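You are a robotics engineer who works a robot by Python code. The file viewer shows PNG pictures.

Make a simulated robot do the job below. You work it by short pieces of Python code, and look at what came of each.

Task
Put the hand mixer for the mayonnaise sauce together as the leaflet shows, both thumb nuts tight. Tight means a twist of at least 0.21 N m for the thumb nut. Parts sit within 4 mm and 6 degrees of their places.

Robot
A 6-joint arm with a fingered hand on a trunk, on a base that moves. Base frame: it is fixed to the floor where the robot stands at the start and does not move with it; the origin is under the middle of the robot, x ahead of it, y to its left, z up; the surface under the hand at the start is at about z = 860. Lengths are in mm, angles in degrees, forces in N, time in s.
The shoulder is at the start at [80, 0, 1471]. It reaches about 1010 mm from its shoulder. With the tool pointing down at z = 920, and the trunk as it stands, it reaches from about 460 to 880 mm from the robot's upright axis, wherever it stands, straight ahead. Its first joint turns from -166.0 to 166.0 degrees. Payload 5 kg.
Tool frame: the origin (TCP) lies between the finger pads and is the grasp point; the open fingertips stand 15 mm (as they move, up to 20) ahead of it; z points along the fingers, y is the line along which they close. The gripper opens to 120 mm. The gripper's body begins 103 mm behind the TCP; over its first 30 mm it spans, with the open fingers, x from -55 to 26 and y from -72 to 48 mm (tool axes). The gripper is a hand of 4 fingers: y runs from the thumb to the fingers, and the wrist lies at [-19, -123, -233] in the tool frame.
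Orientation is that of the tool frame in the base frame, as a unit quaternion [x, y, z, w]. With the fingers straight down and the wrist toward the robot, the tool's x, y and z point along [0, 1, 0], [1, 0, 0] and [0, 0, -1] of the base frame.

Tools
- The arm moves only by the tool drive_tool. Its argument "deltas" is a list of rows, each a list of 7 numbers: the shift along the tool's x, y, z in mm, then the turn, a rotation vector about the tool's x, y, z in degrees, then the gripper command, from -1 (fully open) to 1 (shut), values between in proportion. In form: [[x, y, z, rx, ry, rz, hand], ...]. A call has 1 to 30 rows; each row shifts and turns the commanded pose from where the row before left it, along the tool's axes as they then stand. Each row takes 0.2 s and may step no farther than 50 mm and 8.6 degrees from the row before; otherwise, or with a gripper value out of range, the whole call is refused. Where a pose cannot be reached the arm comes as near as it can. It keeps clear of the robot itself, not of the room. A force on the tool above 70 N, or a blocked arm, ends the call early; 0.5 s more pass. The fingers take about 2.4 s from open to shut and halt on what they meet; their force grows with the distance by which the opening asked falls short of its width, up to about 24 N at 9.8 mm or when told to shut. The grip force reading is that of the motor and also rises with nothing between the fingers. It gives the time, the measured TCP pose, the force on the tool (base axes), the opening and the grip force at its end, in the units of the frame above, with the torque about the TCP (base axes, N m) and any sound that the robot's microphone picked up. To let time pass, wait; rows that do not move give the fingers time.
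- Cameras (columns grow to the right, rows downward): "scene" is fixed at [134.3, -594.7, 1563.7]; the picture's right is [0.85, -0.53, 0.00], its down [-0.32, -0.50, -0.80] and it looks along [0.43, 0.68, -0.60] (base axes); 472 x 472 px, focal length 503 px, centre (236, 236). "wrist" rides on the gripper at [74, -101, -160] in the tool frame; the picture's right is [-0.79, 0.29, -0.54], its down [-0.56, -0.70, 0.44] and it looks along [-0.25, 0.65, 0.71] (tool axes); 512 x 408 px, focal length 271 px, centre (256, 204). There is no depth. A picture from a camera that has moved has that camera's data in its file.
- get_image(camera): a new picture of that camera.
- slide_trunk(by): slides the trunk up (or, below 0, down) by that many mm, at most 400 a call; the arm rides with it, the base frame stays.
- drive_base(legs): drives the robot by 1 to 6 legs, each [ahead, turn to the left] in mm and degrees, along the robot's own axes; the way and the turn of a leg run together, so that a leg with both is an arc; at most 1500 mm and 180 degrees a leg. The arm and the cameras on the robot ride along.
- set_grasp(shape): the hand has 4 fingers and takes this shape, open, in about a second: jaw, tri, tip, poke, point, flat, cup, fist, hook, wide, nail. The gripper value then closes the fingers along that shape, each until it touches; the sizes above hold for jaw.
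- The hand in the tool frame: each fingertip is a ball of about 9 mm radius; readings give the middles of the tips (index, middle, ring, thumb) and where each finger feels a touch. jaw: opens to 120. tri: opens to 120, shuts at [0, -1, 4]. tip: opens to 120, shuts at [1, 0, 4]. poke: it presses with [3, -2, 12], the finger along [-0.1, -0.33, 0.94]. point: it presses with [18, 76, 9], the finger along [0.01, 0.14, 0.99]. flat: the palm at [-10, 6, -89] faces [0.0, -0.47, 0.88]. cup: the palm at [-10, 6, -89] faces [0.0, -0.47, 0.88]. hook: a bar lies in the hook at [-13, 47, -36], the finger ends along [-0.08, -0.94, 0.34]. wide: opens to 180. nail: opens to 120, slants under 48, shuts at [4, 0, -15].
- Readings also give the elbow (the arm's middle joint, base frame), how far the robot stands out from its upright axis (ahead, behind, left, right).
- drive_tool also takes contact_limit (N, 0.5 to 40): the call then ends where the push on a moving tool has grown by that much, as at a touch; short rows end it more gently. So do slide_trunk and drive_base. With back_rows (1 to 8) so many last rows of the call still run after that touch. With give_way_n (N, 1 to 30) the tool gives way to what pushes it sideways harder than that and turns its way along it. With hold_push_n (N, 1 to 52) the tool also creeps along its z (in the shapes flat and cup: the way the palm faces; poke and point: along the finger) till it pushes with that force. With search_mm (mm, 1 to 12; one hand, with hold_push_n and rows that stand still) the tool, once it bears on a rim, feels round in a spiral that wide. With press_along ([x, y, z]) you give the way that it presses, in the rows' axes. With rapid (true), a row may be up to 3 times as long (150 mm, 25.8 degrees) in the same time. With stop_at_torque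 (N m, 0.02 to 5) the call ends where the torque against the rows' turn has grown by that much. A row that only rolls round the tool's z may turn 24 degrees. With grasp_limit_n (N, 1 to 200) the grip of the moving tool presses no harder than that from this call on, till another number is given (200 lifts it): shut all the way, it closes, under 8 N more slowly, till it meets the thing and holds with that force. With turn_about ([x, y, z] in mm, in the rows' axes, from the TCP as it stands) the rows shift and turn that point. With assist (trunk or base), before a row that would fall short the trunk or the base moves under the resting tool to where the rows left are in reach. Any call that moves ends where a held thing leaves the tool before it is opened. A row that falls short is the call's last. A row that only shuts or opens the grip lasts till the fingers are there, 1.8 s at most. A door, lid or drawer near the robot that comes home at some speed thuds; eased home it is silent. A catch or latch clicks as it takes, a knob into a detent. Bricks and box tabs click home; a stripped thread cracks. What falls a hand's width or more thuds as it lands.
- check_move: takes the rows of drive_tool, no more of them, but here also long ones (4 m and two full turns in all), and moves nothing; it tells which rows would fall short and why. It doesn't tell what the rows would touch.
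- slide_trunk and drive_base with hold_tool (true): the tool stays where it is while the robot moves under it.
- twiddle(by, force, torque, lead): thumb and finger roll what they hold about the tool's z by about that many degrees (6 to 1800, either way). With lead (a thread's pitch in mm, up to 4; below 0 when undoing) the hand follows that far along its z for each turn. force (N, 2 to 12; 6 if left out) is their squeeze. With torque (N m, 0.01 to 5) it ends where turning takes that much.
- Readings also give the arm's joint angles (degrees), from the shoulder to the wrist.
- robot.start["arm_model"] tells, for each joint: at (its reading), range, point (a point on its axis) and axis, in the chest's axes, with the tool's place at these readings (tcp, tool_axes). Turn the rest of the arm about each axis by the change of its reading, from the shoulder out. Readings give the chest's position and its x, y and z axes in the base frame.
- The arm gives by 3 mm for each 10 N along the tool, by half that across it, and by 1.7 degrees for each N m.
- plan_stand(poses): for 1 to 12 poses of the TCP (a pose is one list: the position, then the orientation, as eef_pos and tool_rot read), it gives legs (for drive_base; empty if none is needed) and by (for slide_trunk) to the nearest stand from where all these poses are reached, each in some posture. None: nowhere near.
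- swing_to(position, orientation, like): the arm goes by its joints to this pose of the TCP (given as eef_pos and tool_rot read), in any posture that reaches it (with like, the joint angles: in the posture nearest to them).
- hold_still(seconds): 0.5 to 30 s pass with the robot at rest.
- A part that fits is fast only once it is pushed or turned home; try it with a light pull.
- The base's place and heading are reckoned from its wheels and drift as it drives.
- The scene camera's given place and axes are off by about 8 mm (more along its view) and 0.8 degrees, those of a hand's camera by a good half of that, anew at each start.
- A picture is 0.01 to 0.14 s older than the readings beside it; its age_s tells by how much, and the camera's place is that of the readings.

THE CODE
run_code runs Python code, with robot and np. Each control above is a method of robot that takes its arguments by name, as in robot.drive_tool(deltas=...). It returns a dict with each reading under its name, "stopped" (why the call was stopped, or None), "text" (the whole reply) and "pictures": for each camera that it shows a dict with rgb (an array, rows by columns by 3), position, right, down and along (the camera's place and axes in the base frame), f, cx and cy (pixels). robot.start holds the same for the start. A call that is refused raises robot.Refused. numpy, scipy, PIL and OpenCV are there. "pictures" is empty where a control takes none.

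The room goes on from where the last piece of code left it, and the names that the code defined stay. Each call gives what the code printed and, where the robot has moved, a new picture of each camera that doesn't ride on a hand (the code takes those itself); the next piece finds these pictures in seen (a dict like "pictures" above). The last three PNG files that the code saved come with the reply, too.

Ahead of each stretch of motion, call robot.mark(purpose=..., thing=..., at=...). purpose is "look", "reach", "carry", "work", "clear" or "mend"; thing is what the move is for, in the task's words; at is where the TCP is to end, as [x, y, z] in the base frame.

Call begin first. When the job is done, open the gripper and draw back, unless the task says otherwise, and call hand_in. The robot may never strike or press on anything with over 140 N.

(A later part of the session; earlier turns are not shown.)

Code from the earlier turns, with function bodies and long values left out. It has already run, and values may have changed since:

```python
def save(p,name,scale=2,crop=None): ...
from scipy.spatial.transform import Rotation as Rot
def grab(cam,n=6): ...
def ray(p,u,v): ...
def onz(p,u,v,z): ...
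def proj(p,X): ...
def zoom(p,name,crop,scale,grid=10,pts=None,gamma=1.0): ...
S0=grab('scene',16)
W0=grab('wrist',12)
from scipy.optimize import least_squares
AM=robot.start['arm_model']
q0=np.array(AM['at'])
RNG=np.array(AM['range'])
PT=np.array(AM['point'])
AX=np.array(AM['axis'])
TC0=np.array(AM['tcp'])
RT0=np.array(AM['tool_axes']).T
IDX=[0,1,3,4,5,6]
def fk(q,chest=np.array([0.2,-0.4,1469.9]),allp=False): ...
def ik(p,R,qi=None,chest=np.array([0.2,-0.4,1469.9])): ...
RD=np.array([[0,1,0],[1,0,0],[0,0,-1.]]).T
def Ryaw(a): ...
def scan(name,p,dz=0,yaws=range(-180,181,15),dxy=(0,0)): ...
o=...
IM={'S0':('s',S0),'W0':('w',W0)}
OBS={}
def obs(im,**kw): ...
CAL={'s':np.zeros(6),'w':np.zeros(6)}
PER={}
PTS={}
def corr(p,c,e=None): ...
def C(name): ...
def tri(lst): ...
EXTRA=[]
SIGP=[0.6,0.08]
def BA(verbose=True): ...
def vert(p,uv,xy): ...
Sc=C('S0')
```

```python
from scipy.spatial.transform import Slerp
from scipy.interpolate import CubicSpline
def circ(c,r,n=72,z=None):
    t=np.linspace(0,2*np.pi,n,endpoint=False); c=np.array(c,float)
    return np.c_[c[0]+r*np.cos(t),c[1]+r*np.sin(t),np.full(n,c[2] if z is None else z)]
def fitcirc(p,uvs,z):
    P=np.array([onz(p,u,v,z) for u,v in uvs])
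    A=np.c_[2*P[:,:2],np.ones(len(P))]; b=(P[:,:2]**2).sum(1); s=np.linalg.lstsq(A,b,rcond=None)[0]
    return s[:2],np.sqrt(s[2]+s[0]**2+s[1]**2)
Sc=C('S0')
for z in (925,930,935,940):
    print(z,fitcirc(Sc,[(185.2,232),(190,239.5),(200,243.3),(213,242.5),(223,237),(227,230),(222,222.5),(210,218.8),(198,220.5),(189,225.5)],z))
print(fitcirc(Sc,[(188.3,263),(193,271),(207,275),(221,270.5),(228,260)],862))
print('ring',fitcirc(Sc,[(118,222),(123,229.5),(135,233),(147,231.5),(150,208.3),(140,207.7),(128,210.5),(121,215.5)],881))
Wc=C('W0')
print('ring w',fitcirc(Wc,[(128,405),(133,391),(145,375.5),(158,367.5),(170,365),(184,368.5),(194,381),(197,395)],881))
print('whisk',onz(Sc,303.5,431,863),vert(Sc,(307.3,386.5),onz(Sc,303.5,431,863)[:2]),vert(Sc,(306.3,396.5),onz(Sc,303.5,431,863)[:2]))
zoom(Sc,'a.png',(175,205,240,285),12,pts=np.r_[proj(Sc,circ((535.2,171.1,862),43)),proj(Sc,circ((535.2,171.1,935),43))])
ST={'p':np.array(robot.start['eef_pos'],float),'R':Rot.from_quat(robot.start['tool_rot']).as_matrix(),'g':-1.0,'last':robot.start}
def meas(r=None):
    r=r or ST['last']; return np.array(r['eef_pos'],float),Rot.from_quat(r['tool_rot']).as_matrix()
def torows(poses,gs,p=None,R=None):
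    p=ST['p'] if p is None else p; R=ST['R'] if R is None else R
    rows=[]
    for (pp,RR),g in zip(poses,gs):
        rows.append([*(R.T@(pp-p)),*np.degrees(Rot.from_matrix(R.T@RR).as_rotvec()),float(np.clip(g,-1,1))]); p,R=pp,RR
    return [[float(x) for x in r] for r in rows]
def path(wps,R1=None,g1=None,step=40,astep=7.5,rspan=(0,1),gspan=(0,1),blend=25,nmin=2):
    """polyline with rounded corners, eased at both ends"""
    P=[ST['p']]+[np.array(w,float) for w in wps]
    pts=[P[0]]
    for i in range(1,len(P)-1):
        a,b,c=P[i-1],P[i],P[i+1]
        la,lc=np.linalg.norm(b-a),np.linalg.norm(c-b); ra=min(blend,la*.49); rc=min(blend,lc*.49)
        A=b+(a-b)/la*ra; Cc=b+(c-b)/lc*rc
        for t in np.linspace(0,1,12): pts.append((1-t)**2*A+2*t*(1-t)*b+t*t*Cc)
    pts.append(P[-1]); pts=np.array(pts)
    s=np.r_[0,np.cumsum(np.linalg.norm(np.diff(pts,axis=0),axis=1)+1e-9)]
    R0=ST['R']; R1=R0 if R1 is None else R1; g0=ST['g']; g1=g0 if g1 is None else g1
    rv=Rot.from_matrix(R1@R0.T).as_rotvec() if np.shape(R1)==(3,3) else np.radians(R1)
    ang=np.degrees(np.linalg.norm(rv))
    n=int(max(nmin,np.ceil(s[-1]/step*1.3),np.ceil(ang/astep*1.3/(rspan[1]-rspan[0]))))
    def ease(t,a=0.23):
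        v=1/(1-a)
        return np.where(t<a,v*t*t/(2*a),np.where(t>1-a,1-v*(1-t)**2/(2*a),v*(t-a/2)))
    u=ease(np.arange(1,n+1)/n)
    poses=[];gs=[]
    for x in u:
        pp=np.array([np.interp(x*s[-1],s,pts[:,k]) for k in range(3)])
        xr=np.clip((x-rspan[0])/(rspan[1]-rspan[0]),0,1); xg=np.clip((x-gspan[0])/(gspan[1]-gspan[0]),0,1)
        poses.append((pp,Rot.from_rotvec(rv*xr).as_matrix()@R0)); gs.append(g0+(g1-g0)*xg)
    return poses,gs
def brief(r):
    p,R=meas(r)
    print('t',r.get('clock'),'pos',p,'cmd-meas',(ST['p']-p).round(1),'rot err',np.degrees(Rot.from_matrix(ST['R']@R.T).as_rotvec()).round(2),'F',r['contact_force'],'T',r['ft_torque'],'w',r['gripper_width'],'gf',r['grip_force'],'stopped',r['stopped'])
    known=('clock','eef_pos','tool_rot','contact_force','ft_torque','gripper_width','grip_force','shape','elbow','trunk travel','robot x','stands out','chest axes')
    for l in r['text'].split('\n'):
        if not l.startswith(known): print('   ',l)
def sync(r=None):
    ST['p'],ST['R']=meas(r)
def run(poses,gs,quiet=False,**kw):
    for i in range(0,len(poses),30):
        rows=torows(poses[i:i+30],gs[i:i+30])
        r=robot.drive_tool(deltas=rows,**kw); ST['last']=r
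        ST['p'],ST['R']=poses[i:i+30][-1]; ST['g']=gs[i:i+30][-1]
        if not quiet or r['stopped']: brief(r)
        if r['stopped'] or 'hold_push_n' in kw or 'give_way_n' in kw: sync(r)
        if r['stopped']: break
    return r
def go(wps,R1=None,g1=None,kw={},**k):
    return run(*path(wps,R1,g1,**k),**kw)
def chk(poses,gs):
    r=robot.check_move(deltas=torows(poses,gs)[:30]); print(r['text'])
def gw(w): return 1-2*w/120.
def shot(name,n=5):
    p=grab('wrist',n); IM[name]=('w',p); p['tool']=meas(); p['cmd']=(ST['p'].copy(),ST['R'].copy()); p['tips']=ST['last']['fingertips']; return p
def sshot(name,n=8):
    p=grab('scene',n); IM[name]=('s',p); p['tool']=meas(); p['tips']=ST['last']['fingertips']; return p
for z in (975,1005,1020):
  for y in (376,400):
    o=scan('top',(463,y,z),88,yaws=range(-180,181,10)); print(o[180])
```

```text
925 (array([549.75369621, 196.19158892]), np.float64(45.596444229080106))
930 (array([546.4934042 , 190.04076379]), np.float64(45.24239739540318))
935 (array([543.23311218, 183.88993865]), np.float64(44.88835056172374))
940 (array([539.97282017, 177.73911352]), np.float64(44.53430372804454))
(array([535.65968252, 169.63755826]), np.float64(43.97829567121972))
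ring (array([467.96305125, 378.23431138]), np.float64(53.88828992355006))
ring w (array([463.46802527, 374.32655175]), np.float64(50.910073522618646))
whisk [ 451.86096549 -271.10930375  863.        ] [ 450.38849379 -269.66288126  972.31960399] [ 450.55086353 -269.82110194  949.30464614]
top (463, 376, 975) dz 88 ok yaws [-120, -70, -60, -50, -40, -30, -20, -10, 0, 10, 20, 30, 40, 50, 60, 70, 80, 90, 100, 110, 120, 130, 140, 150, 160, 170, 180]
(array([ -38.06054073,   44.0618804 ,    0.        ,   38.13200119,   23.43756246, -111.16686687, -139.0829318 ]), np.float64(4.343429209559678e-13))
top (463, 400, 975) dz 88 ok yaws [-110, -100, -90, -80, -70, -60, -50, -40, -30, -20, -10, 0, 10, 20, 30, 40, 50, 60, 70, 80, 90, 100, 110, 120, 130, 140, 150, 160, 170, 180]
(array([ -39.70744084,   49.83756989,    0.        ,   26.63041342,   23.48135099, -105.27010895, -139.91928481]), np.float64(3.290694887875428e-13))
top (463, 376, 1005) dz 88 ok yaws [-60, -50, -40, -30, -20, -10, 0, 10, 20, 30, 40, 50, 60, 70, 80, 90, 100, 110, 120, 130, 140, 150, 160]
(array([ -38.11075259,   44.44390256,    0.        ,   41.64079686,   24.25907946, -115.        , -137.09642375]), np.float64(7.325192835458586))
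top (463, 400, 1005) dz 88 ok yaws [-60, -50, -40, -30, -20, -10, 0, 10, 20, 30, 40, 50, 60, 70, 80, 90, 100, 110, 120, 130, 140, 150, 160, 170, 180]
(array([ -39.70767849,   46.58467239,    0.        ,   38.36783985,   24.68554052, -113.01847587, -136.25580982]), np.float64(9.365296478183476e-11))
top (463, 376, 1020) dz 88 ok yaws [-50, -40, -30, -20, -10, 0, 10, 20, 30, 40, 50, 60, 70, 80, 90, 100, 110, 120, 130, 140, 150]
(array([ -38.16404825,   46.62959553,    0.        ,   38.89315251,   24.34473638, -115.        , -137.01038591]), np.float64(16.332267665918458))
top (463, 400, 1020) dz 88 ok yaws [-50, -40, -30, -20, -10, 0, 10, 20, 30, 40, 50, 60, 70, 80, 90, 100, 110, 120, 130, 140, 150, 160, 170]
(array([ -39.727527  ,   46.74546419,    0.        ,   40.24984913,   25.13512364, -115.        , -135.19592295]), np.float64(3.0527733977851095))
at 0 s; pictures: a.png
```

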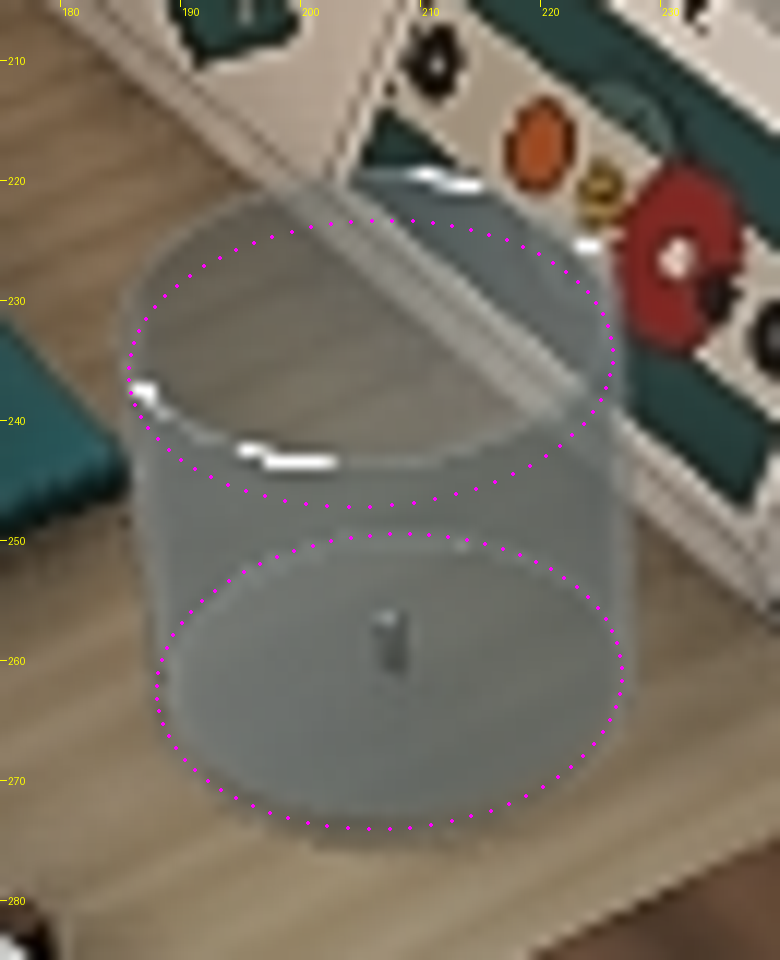

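```python
robot.mark(purpose='reach',thing='mixer cup',at=[535,171,925])
r=robot.slide_trunk(by=88,hold_tool=True); ST['last']=r; brief(r); print(r['chest position'],r['trunk travel left (down, up)'])
r=robot.set_grasp(shape='tri'); ST['last']=r; brief(r)
r=go([(538,290,1110)],Ryaw(-5))
W1=shot('W1',8); S1=sshot('S1')
zoom(W1,'a.png',(0,0,512,408),2.4,grid=20)
zoom(W1,'b.png',(20,20,300,300),4.2,grid=20)
```

```text
t 1.9 pos [ 549.2  459.5 1207.9] cmd-meas [-2.4  0.8  0.9] rot err [ 0.   -0.16  0.  ] F [-0.2, -0.4, -0.5] T [0.0, -0.01, -0.01] w 119.8 gf 0.0 stopped None
    fingertips: [[7.7, 68.2, 4.2], [-13.6, 68.4, 5.4], [-35.7, 68.8, 0.0], [-0.3, -69.0, 2.2]]
    joint angles: [-51.9, 36.6, 0.0, 93.3, -29.1, -103.2, 38.3]
    chest position: [-0.2, 0.0, 1556.8]
[-0.2, 0.0, 1556.8] [-838.0, 2.0]
t 2.8 pos [ 548.5  460.3 1206.8] cmd-meas [-1.7  0.   2. ] rot err [0. 0. 0.] F [0.5, 0.2, 0.3] T [0.03, 0.03, -0.03] w 118.3 gf 0.2 stopped None
    fingertips: [[10.1, 68.4, 4.1], [-11.2, 68.8, 5.8], [-33.0, -9.2, -62.7], [0.1, -70.3, 2.1]]
    joint angles: [-51.9, 36.6, 0.0, 93.4, -29.1, -103.3, 38.3]
    chest position: [-0.3, 0.1, 1556.8]
t 4.6 pos [ 538.5  289.1 1109.6] cmd-meas [-0.5  0.9  0.4] rot err [-0.01 -0.32 -0.06] F [1.2, 0.0, 0.8] T [-0.01, 0.06, 0.03] w 118.3 gf 0.0 stopped None
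    fingertips: [[10.1, 68.4, 4.1], [-11.2, 68.8, 5.8], [-32.6, -8.3, -64.8], [0.1, -70.3, 2.1]]
    joint angles: [-39.8, 14.7, 0.0, 111.8, -25.2, -97.7, 34.8]
    joints allow a turn about the tool's z of: [40.0, -120.0]
    chest position: [-0.3, 0.1, 1556.8]
at 5 s; pictures: scene, a.png, b.png
```

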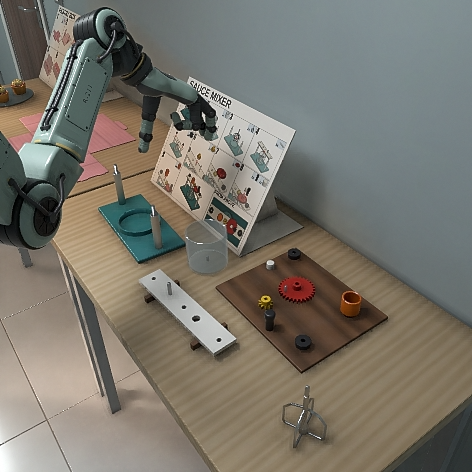

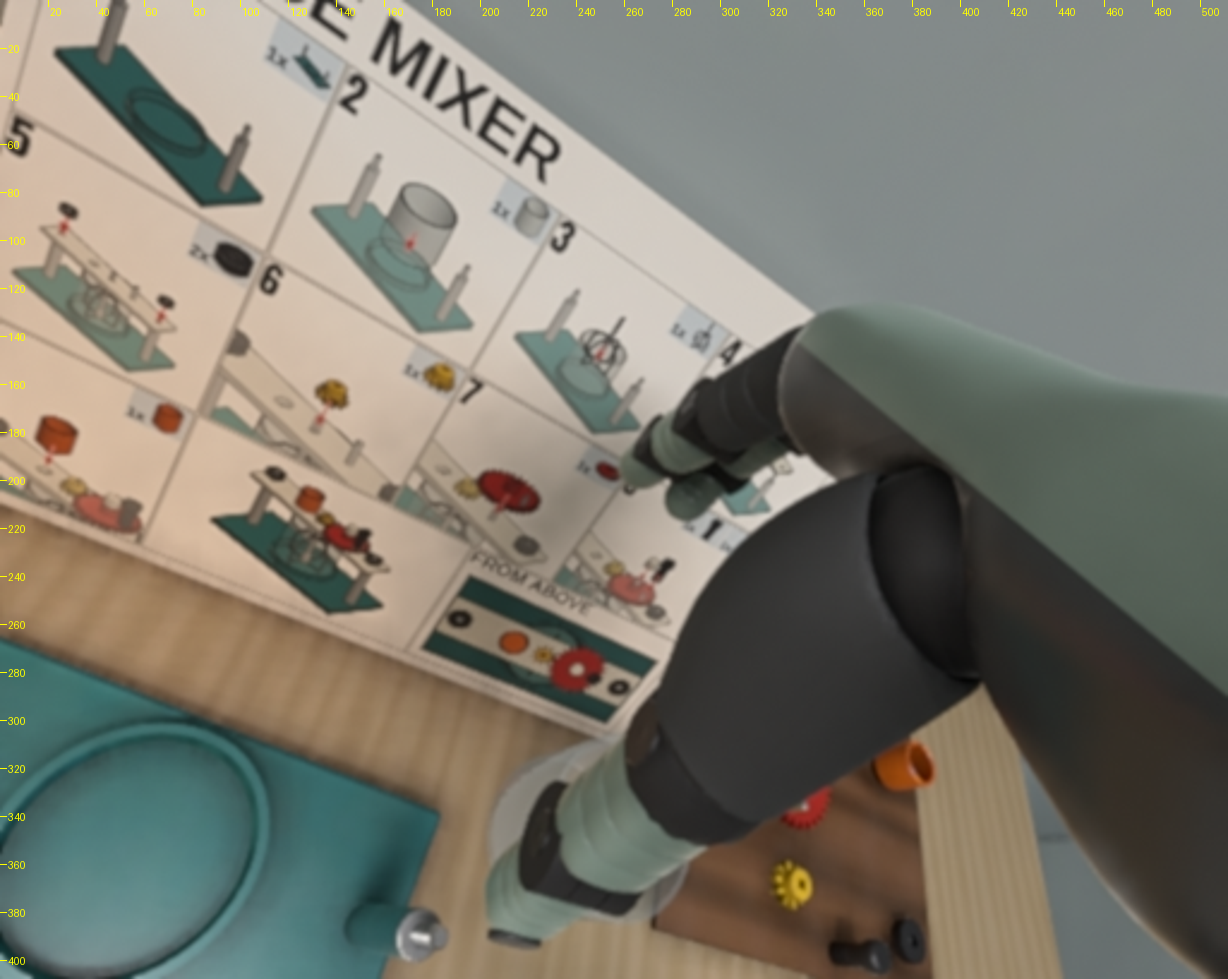

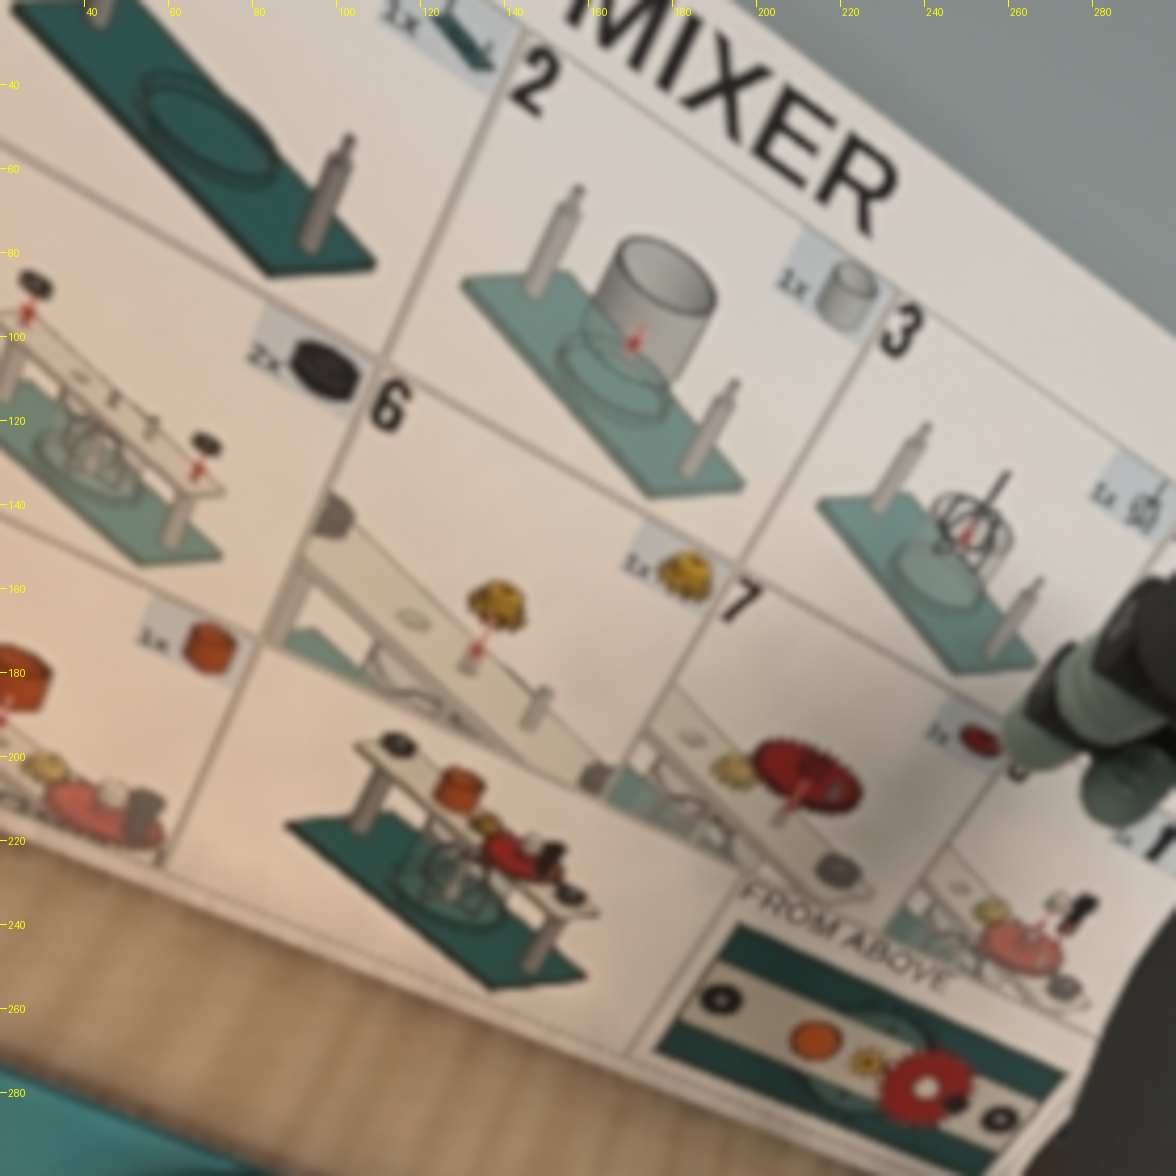

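```python
for n in ('W1',):
    p=IM[n][1]; tp,tR=p['tool']; print(tR.T@(p['position']-tp), tR.T@p['right'],tR.T@p['along'])
    tp,tR=p['cmd']; print(tR.T@(p['position']-tp), tR.T@p['right'],tR.T@p['along'])
tp,tR=meas(robot.start); print(tR.T@(W0['position']-tp), tR.T@W0['right'],tR.T@W0['along'])
zoom(C('W1'),'a.png',(0,255,200,408),6,pts=proj(C('W1'),np.array(list(PTS.values()))))
zoom(C('W1'),'b.png',(250,290,410,408),7.5,pts=proj(C('W1'),np.array(list(PTS.values()))))
zoom(C('S1'),'c.png',(90,155,195,270),10)
```

```text
[  75.01000777 -101.04522988 -159.84983658] [-0.78805201  0.28831811 -0.54384577] [-0.25206413  0.65499646  0.71247142]
[  74.09800967  -99.63721676 -160.        ] [-0.78763389  0.29215857 -0.5424    ] [-0.25160103  0.65120651  0.7161    ]
[  72.3 -101.3 -159.9] [-0.7902  0.2878 -0.5412] [-0.2519  0.6524  0.7147]
at 5 s; pictures: a.png, b.png, c.png
```

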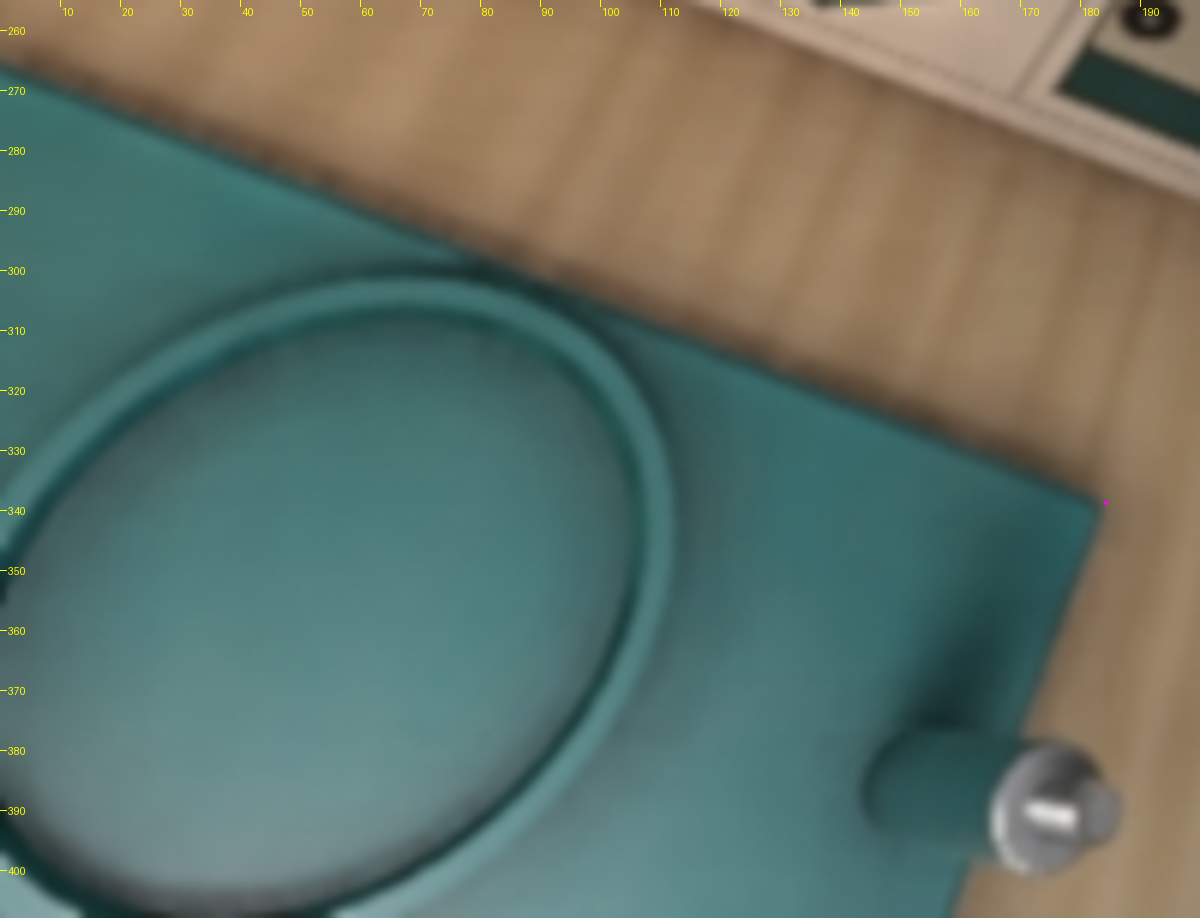

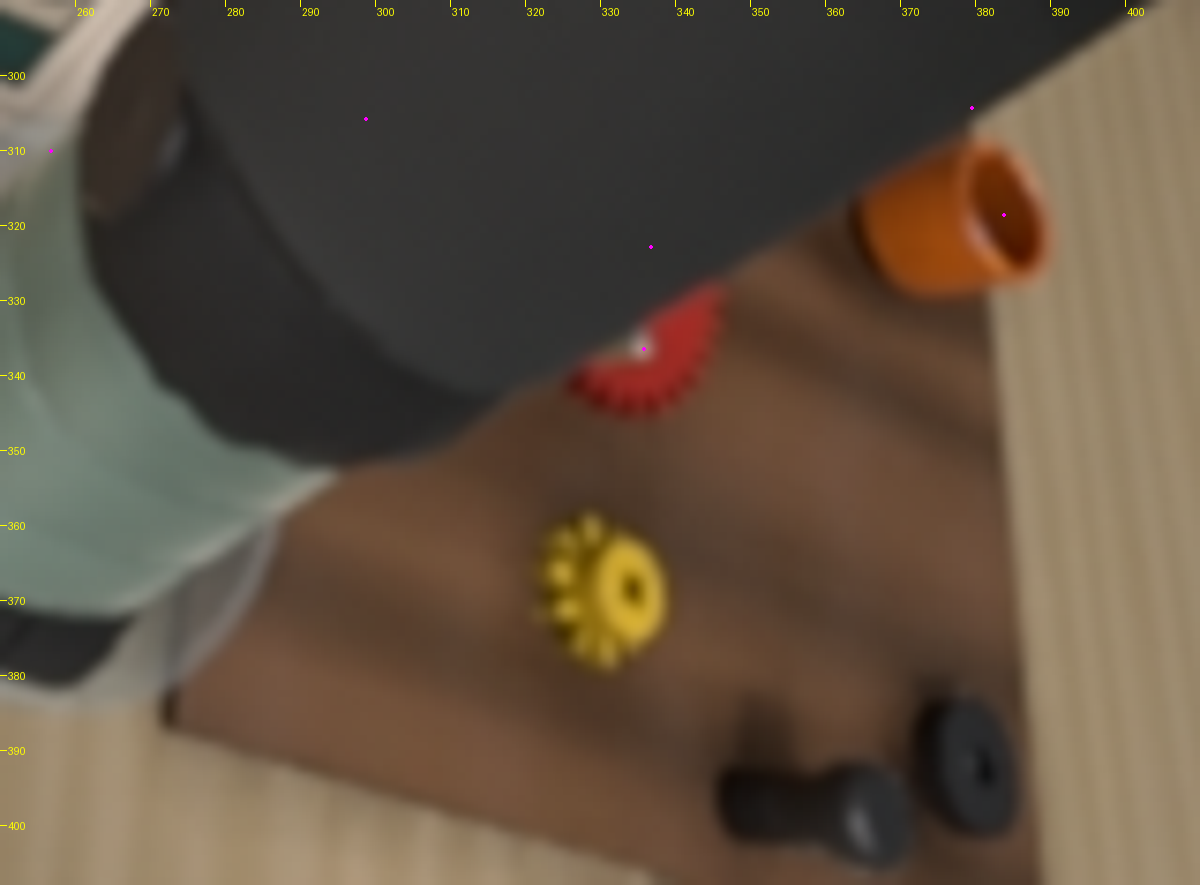

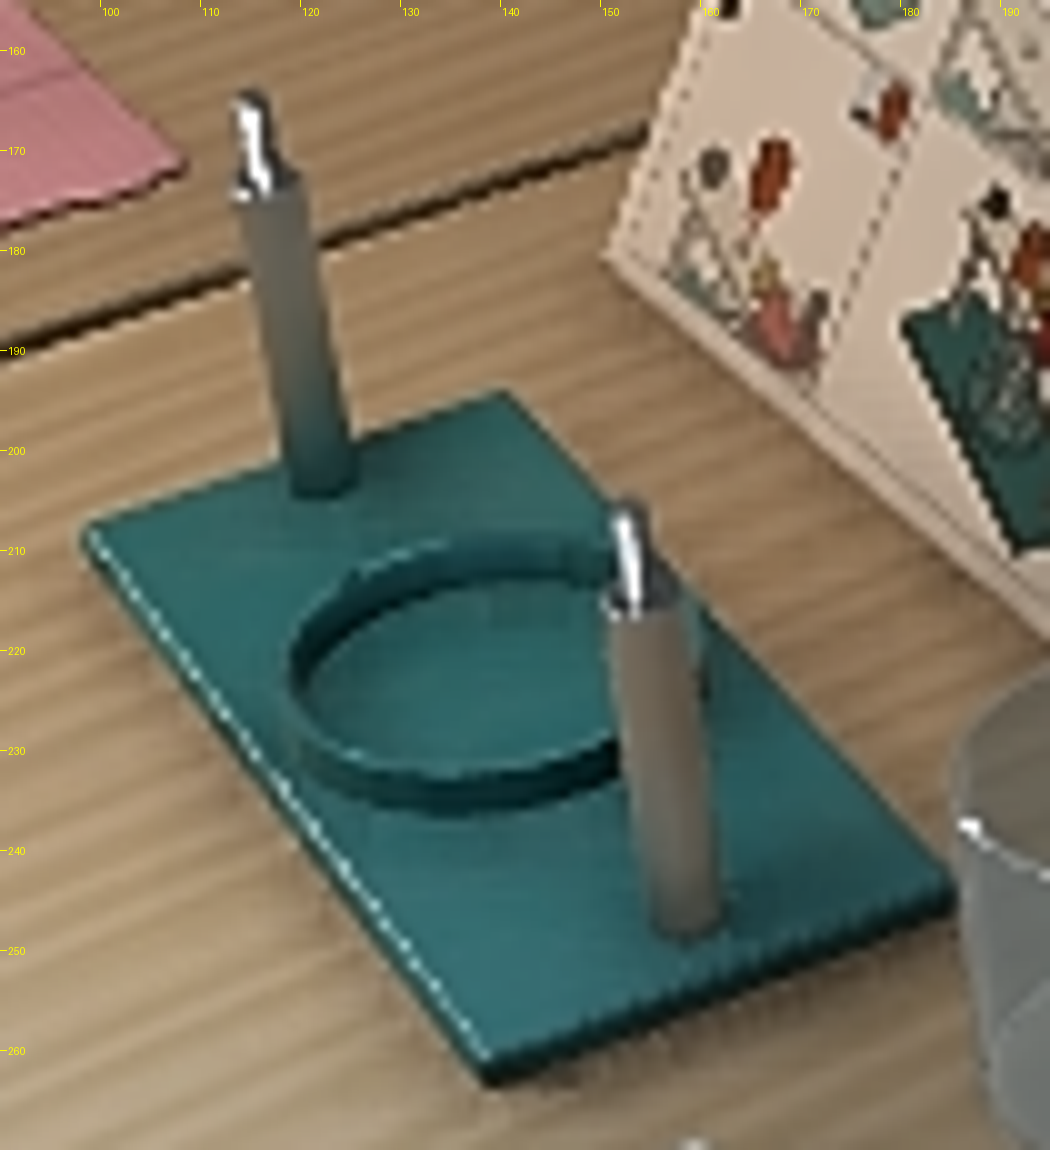

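```python
obs('W1',bc3=(183.8,339),p2top=(183.4,390.2),p2sh=(174.6,389.6),fun=(383.8,318.6),gpin=(335.6,336.2),pinion=(334.2,368.6),hand=(366.3,398.6,0.7),nut2=(380.5,392),tr1=(272.8,386.3,0.7))
obs('S0',p2top=(152.7,205.8),p2sh=(154.3,214.6,0.6),pinion=(265.8,298.7),hand=(270,312.8,0.7),nut2=(303,340.2),tr1=(215.8,287.2))
r=BA()
print('ring w',fitcirc(C('W1'),[(2,341.5),(20,319.5),(45,307),(68,303.5),(90,309),(104,322),(109.7,342),(104,368),(90,387),(70,402)],881))
r=go([(535,185,1010)],Ryaw(-10))
W2=shot('W2',8); S2=sshot('S2')
zoom(C('W2'),'a.png',(0,0,512,408),2.4,grid=20,pts=np.r_[proj(C('W2'),np.array(list(PTS.values()))),proj(C('W2'),circ(PTS['cuppin'],44.5,z=946)),proj(C('W2'),circ(PTS['cuppin'],44.5,z=861))])
```

```text
cal s [-2.57 -2.64 -3.53  0.19 -0.21  0.77] w [ 0.12  0.15  2.85  0.31 -0.05 -0.07] sd w [2.91 2.88 4.73 0.29 0.29 0.25]
bc2 [521.5 503.5 872.4] [4.8 3.9 5.9]
bc3 [520.4 247.5 872.7] [4.5 3.9 5.5]
cap [633.5  72.3 884.3] [4.9 4.4 5.6]
cuppin [534.7 171.8 876.2] [4.6 4.1 5.5]
fun [ 679.1 -123.4  912.5] [5.2 5.1 5.7]
ghub [635.2 -16.9 889.1] [4.9 4.7 5.7]
gpin [609.4 -12.5 892.2] [4.8 4.6 5.6]
hand [530.1 -69.4 908.4] [4.6 4.8 5.4]
lfBL [577.4 563.  867.4] [5.1 4.2 6.3]
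lfBR [601.4 143.  865. ] [4.8 4.3 5.7]
lfTL [ 723.9  571.8 1127.6] [5.4 3.9 5.2]
nut2 [ 554.7 -137.9  884. ] [4.8 5.1 5.7]
p1top [462.5 485.  983.7] [4.3 3.6 5.1]
p2sh [460.9 266.6 962.1] [4.1 3.6 5.1]
p2top [461.3 266.5 985.2] [4.1 3.5 4.8]
pinion [558.8 -16.8 887.2] [4.7 4.6 5.5]
tr1 [506.   86.7 865.3] [4.5 4.2 5.6]
tr3 [ 735.8 -171.2  869.5] [5.7 5.5 6.3]
rms 0.28 big []
ring w (array([462.66912689, 376.11576246]), np.float64(50.1030225594586))
t 6.0 pos [ 535.9  184.7 1009.7] cmd-meas [-0.9  0.3  0.3] rot err [-0.15  0.18  0.07] F [0.0, -0.4, -0.7] T [0.0, 0.01, 0.0] w 118.3 gf 0.0 stopped None
    fingertips: [[10.1, 68.4, 4.1], [-11.2, 68.8, 5.8], [-32.6, -8.3, -64.8], [0.1, -70.3, 2.1]]
    joint angles: [-29.3, 1.6, 0.0, 110.4, -22.6, -82.2, 36.5]
    joints allow a turn about the tool's z of: [60.0, -130.0]
    chest position: [-0.4, -0.3, 1556.8]
at 6 s; pictures: scene, a.png
```

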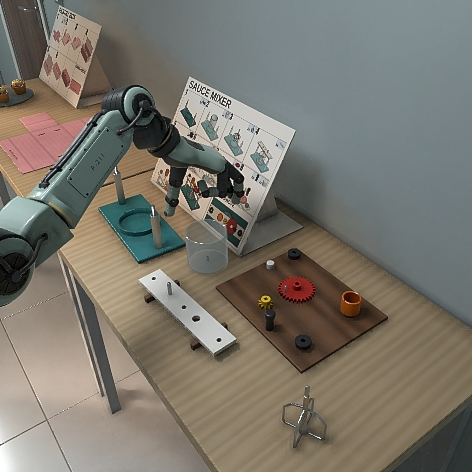

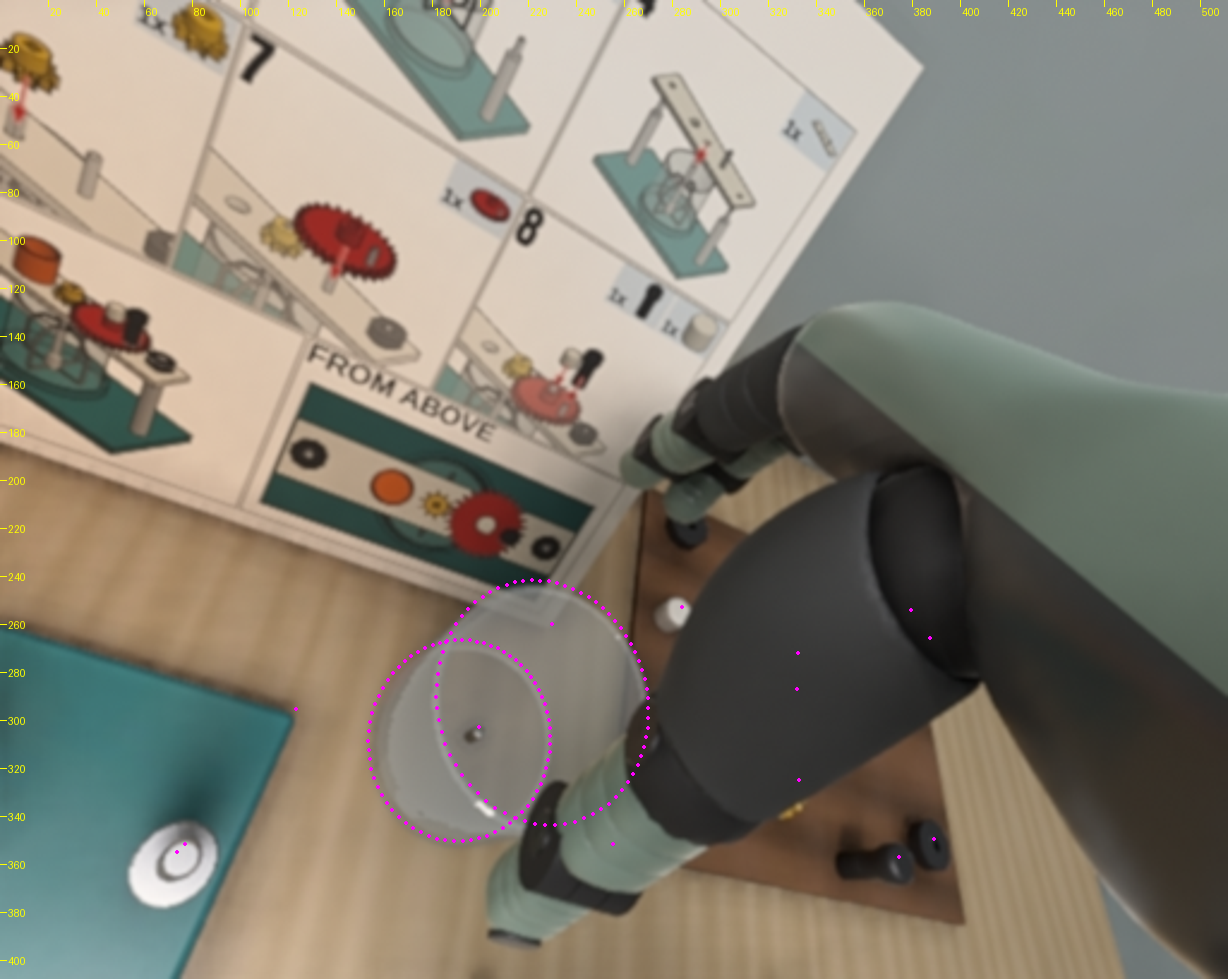

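```python
def tipsW(p): 
    tp,tR=p['tool']; return np.array([tp+tR@np.array(t) for t in p['tips']])
def ballpts(p,c,r=9,n=24):
    d=c-p['position']; d/=np.linalg.norm(d); a=np.cross(d,p['down']); a/=np.linalg.norm(a); b=np.cross(d,a)
    t=np.linspace(0,2*np.pi,n,endpoint=False); return proj(p,c+r*(np.outer(np.cos(t),a)+np.outer(np.sin(t),b)))
c=C('W2')
zoom(c,'a.png',(40,230,250,400),5.6,pts=np.vstack([ballpts(c,t) for t in tipsW(W2)]))
zoom(c,'b.png',(240,170,410,395),5.2,pts=np.vstack([ballpts(c,t) for t in tipsW(W2)]))
c=C('S2');zoom(c,'c.png',(150,150,260,230),10,pts=np.vstack([ballpts(c,t) for t in tipsW(S2)]))
for n in ('W2',):
    p=IM[n][1]; tp,tR=p['tool']; print(tR.T@(p['position']-tp), tR.T@p['right'],tR.T@p['along'])
    tp,tR=p['cmd']; print(tR.T@(p['position']-tp), tR.T@p['right'],tR.T@p['along'])
```

```text
[  73.00486443 -101.43247654 -159.3381074 ] [-0.78960226  0.28698584 -0.54238852] [-0.25313315  0.65280277  0.71390749]
[  72.49411224 -100.82015518 -159.        ] [-0.7915913   0.28468337 -0.5407    ] [-0.25169754  0.65434783  0.713     ]
at 6 s; pictures: a.png, b.png, c.png
```

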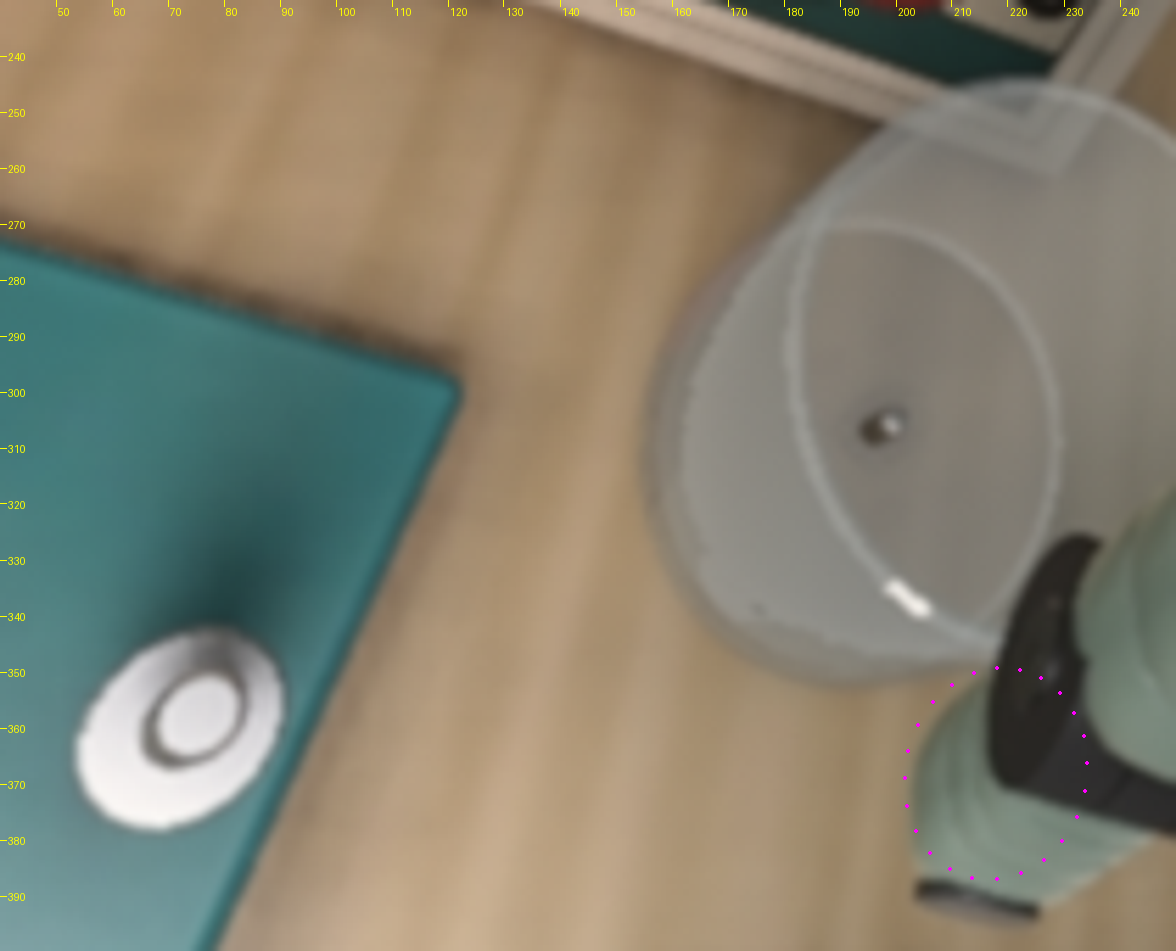

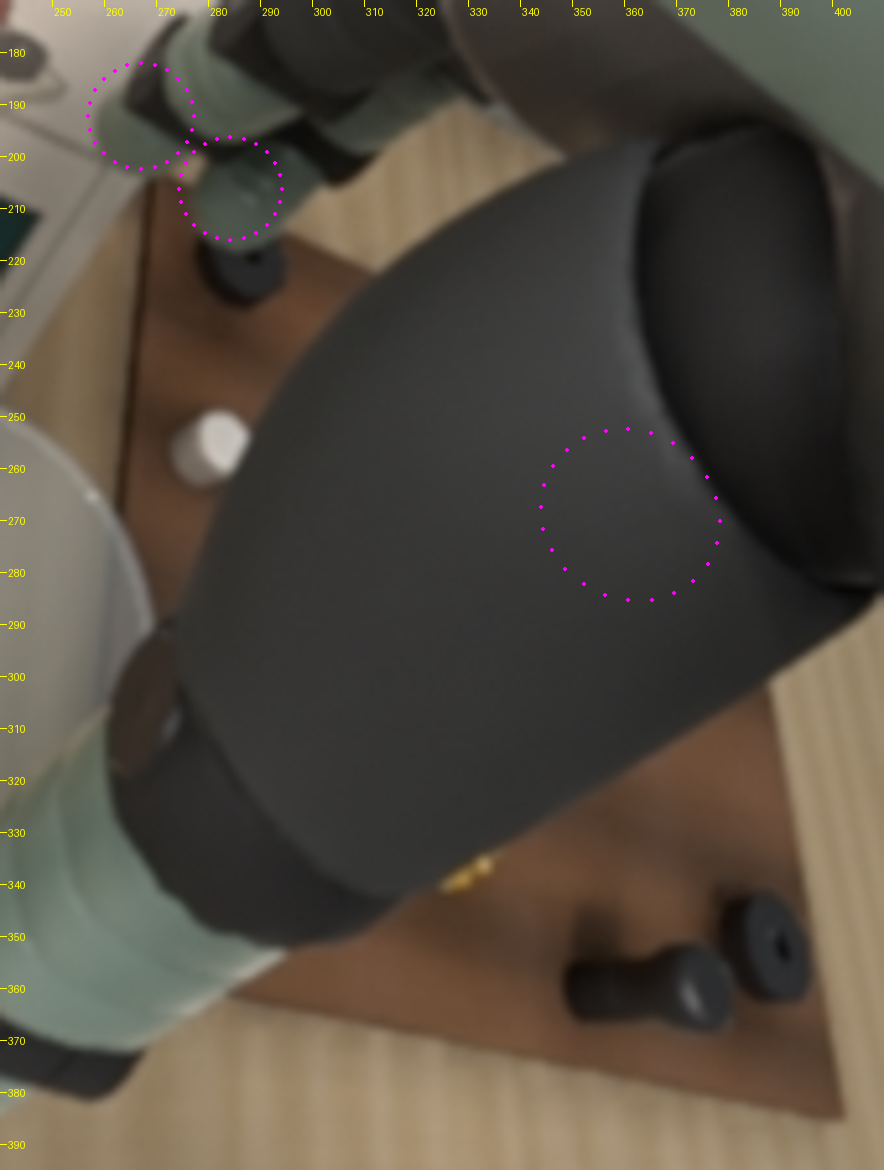

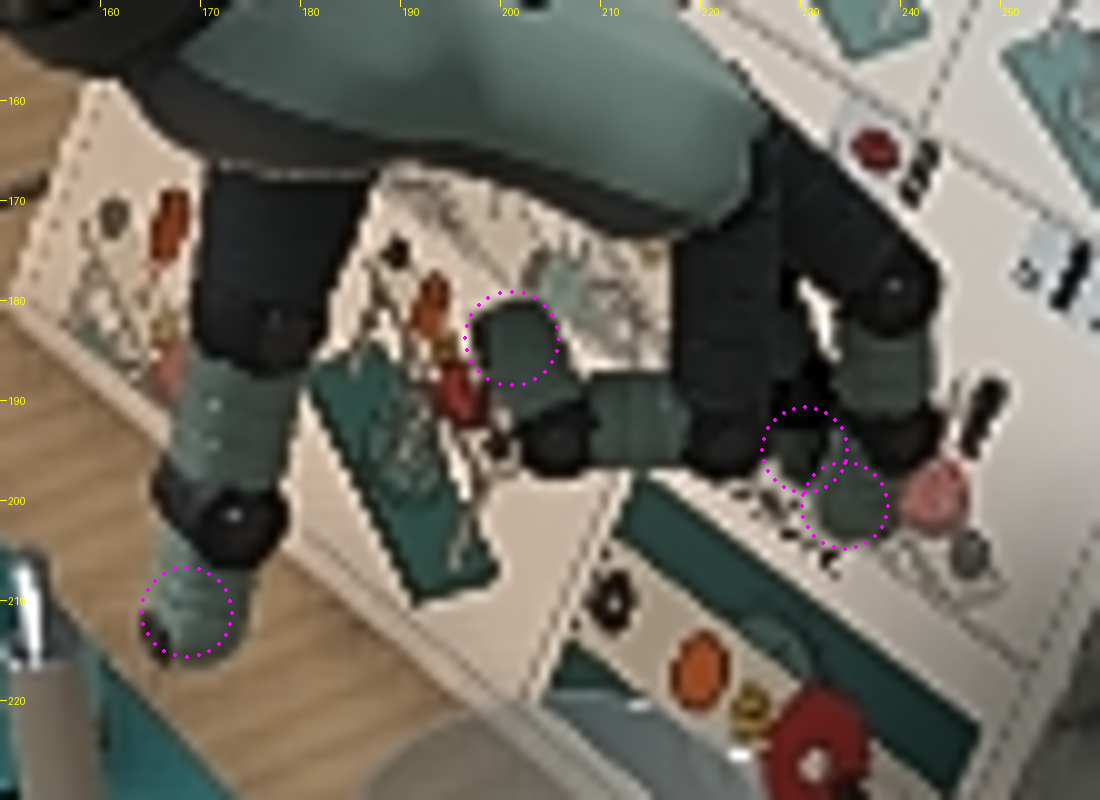

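```python
W0['tool']=meas(robot.start); W0['cmd']=meas(robot.start); W0['tips']=robot.start['fingertips']
def camM(p):
    M=np.array([p['right'],p['down'],p['along']],float).T; U,_,Vt=np.linalg.svd(M); return U@Vt
MT0=np.array([73.7,-101.2,-159.7]); MR0=Rot.from_matrix([IM[n][1]['tool'][1].T@camM(IM[n][1]) for n in ('W0','W1','W2')]).mean().as_matrix()
def toolprior(p):
    Rc=camM(p)@MR0.T; pc=np.array(p['position'])-Rc@MT0
    L=[(pc,Rc),p['tool']]+([p['cmd']] if p.get('usecmd',True) else [])
    return np.mean([l[0] for l in L],axis=0),Rot.from_matrix([l[1] for l in L]).mean().as_matrix(),L
def toolpose(name,per=None):
    p=IM[name][1]
    if 'tp' not in p: p['tp']=toolprior(p)[:2]
    e=(PER if per is None else per).get(name,np.zeros(6))
    return p['tp'][0]+e[:3],Rot.from_rotvec(np.radians(e[3:])).as_matrix()@p['tp'][1]
def C(name,cal=None,per=None):
    cal=cal or CAL; k,p=IM[name]
    if k=='s': return corr(p,cal['s'])
    tp,tR=toolpose(name,per); c=cal['w']
    M=tR@MR0@Rot.from_rotvec(np.radians(c[3:])).as_matrix(); pos=tp+tR@(MT0+MR0@c[:3])
    q=dict(p); q.update(position=pos,right=M[:,0],down=M[:,1],along=M[:,2]); return q
TOBS=[] # (image, wrist image giving tool pose, point in tool frame, uv, sigma)
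SIGP=[0.6,0.12]
def BA(verbose=True,show=None):
    names=sorted({k for (_,k) in OBS if sum(1 for (i,kk) in OBS if kk==k)>1})
    wims=[n for n in IM if IM[n][0]=='w' and any(i==n for (i,_) in OBS)]
    X0=[PTS[k] if k in PTS else tri([(C(i),OBS[(i,k)][:2]) for (i,kk) in OBS if kk==k]) for k in names]
    x0=np.r_[CAL['s'],CAL['w'],np.ravel([PER.get(n,np.zeros(6)) for n in wims]),np.ravel(X0)]
    keys=[k for k in OBS if k[1] in names]
    ims=sorted({k[0] for k in keys}|{t[0] for t in TOBS})
    keys=sorted(keys,key=lambda k:ims.index(k[0]))
    G={i:([names.index(k[1]) for k in keys if k[0]==i],np.array([OBS[k][:2] for k in keys if k[0]==i]),np.array([[OBS[k][2] if len(OBS[k])>2 else .4] for k in keys if k[0]==i])) for i in ims}
    o=12+6*len(wims)
    def f(x):
        cal={'s':x[:6],'w':x[6:12]}; per={n:x[12+6*j:18+6*j] for j,n in enumerate(wims)}; X=x[o:].reshape(-1,3)
        cams={n:C(n,cal,per) for n in ims}; r=[]
        for i in ims:
            if len(G[i][0]): r.append(((proj(cams[i],X[G[i][0]])-G[i][1])/G[i][2]).ravel())
        for (i,wi,t,uv,s) in TOBS:
            tp,tR=toolpose(wi,per); r.append((proj(cams[i],tp+tR@np.array(t))-uv)/s)
        r.append(cal['s']/np.array([6,6,10,.6,.6,.6])); r.append(cal['w']/np.array([3,3,5,.35,.35,.35]))
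        for n in wims: r.append(per[n]/np.array([SIGP[0]]*3+[SIGP[1]]*3))
        P=dict(zip(names,X))
        for e in EXTRA: r.append(np.atleast_1d(e(P)))
        return np.concatenate(r)
    r=least_squares(f,x0,loss='soft_l1',f_scale=2,max_nfev=25); x=r.x
    CAL.update({'s':x[:6],'w':x[6:12]}); PER.update({n:x[12+6*j:18+6*j] for j,n in enumerate(wims)}); PTS.update(zip(names,x[o:].reshape(-1,3)))
    sd=np.sqrt(np.diag(np.linalg.inv(r.jac.T@r.jac)))
    if verbose:
        print('cal s',CAL['s'].round(2),'w',CAL['w'].round(2),'sd w',sd[6:12].round(2))
        for j,n in enumerate(names):
            if show is None or n in show: print(n,PTS[n].round(1),sd[o+3*j:o+3+3*j].round(1))
        res=r.fun[:2*len(keys)].reshape(-1,2)
        print('rms',np.sqrt((res**2).mean()).round(2),'big',[(keys[j],res[j].round(1).tolist()) for j in range(len(keys)) if np.abs(res[j]).max()>2.2])
        print('tobs',r.fun[2*len(keys):2*len(keys)+2*len(TOBS)].round(1))
    return r
PER.clear()
obs('W2',bc3=(122.8,298.3,0.6),p2top=(75.4,357.6),p2sh=(72.2,359.6),cuppin=(199.2,305.8),lfBR=(228.5,261.7,0.6),cap=(283.2,254.6),hand=(374.5,360,0.7),nut2=(390.3,351.7),tr4=(402.7,385.4),nut1=(288.8,219.3),lfTR=(385.3,28,0.7))
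obs('S0',tr4=(301.6,371.8),nut1=(294,252),lfTR=(296.2,130.2,0.6))
TOBS+= [('W2','W2',W2['tips'][0],(268.3,193.5),1.0),('W2','W2',W2['tips'][1],(286.5,208.3),0.8),('W2','W2',W2['tips'][3],(220.5,371),2.0),('S2','W2',W2['tips'][3],(169.3,211.6),0.5),('S2','W2',W2['tips'][1],(234.9,200.2),0.5)]
EXTRA.append(lambda P: np.r_[P['p2top'][:2]-P['p2sh'][:2],P['p1top'][2]-P['p2top'][2],P['bc2'][2]-P['bc3'][2],P['tr1'][2]-P['tr3'][2],P['tr1'][2]-P['tr4'][2],P['nut1'][2]-P['nut2'][2],P['lfTL'][2]-P['lfTR'][2]]/0.4)
r=BA()
for n in ('W0','W1','W2'):
    tp,tR=toolpose(n); print(n,PER[n].round(2),[( (l[0]-tp).round(1), np.degrees(Rot.from_matrix(l[1]@tR.T).as_rotvec()).round(2)) for l in toolprior(IM[n][1])[2]])
c=C('W2')
zoom(c,'a.png',(140,230,290,370),7,pts=np.r_[proj(c,circ(PTS['cuppin'],44,z=945)),proj(c,circ(PTS['cuppin'],44,z=860))])
```

```text
cal s [-1.12 -5.51 -4.56 -0.04 -0.39  1.34] w [-0.13 -1.97  3.5  -0.03 -0.27  0.12] sd w [0.9  0.82 1.08 0.16 0.19 0.18]
bc2 [520.6 506.2 871.4] [1.4 1.2 1.5]
bc3 [518.8 249.2 871.4] [1.  0.9 1.5]
cap [631.6  74.  881.2] [1.2 1.2 1.5]
cuppin [532.7 173.5 874.5] [1.  1.  1.5]
fun [ 676.5 -123.1  909.2] [1.7 1.8 1.7]
ghub [633.  -15.9 886.1] [1.4 1.5 1.7]
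gpin [606.9 -11.6 889.6] [1.3 1.4 1.5]
hand [526.9 -68.1 906.1] [1.4 1.8 1.6]
lfBL [576.8 565.5 866.2] [1.6 1.3 2.2]
lfBR [599.5 145.2 862.4] [1.2 1.1 1.6]
lfTL [ 726.4  573.6 1124.9] [1.7 1.2 1.2]
lfTR [ 749.7  153.4 1124.9] [1.8 1.3 1.2]
nut1 [693.7  71.  882.4] [1.5 1.3 1.6]
nut2 [ 551.5 -137.   882.2] [1.5 1.8 1.6]
p1top [462.1 487.7 984.6] [1.1 1.  1.3]
p2sh [459.9 268.4 961.8] [0.8 0.8 1.5]
p2top [460.2 268.1 984.7] [0.8 0.8 1.2]
pinion [556.2 -15.7 885.2] [1.3 1.4 1.6]
tr1 [503.3  88.2 865.1] [1.2 1.4 1.7]
tr3 [ 733.1 -171.   865.1] [2.  2.  1.7]
tr4 [ 514.7 -180.6  865.2] [1.6 1.9 1.7]
rms 0.39 big []
tobs [ 0.5  0.6 -0.5 -0.4  0.   0.1  0.1 -0.3  0.2 -0.1]
W0 [ 0.   -0.14  0.02 -0.01  0.01  0.04] [(array([-0.2, -0.7, -0. ]), array([ 0.06,  0.03, -0.06])), (array([ 0.1,  0.6, -0. ]), array([-0.01, -0.03, -0.02])), (array([ 0.1,  0.6, -0. ]), array([-0.01, -0.03, -0.02]))]
W1 [-0.33  0.12  0.12 -0.06  0.03  0.02] [(array([0.9, 0.4, 0. ]), array([0.01, 0.02, 0.07])), (array([ 0.3, -0.8, -0.4]), array([ 0.09,  0.1 , -0.03])), (array([-0.2,  0.1,  0. ]), array([ 0.07, -0.22, -0.09]))]
W2 [ 0.33  0.   -0.19  0.09 -0.04 -0.06] [(array([-0.4, -0.6, -0.2]), array([-0.04, -0.01, -0.01])), (array([0.1, 0.1, 0.2]), array([-0.05, -0.03,  0.06])), (array([-0.8,  0.4,  0.5]), array([-0.19,  0.15,  0.13]))]
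at 6 s; pictures: a.png
```

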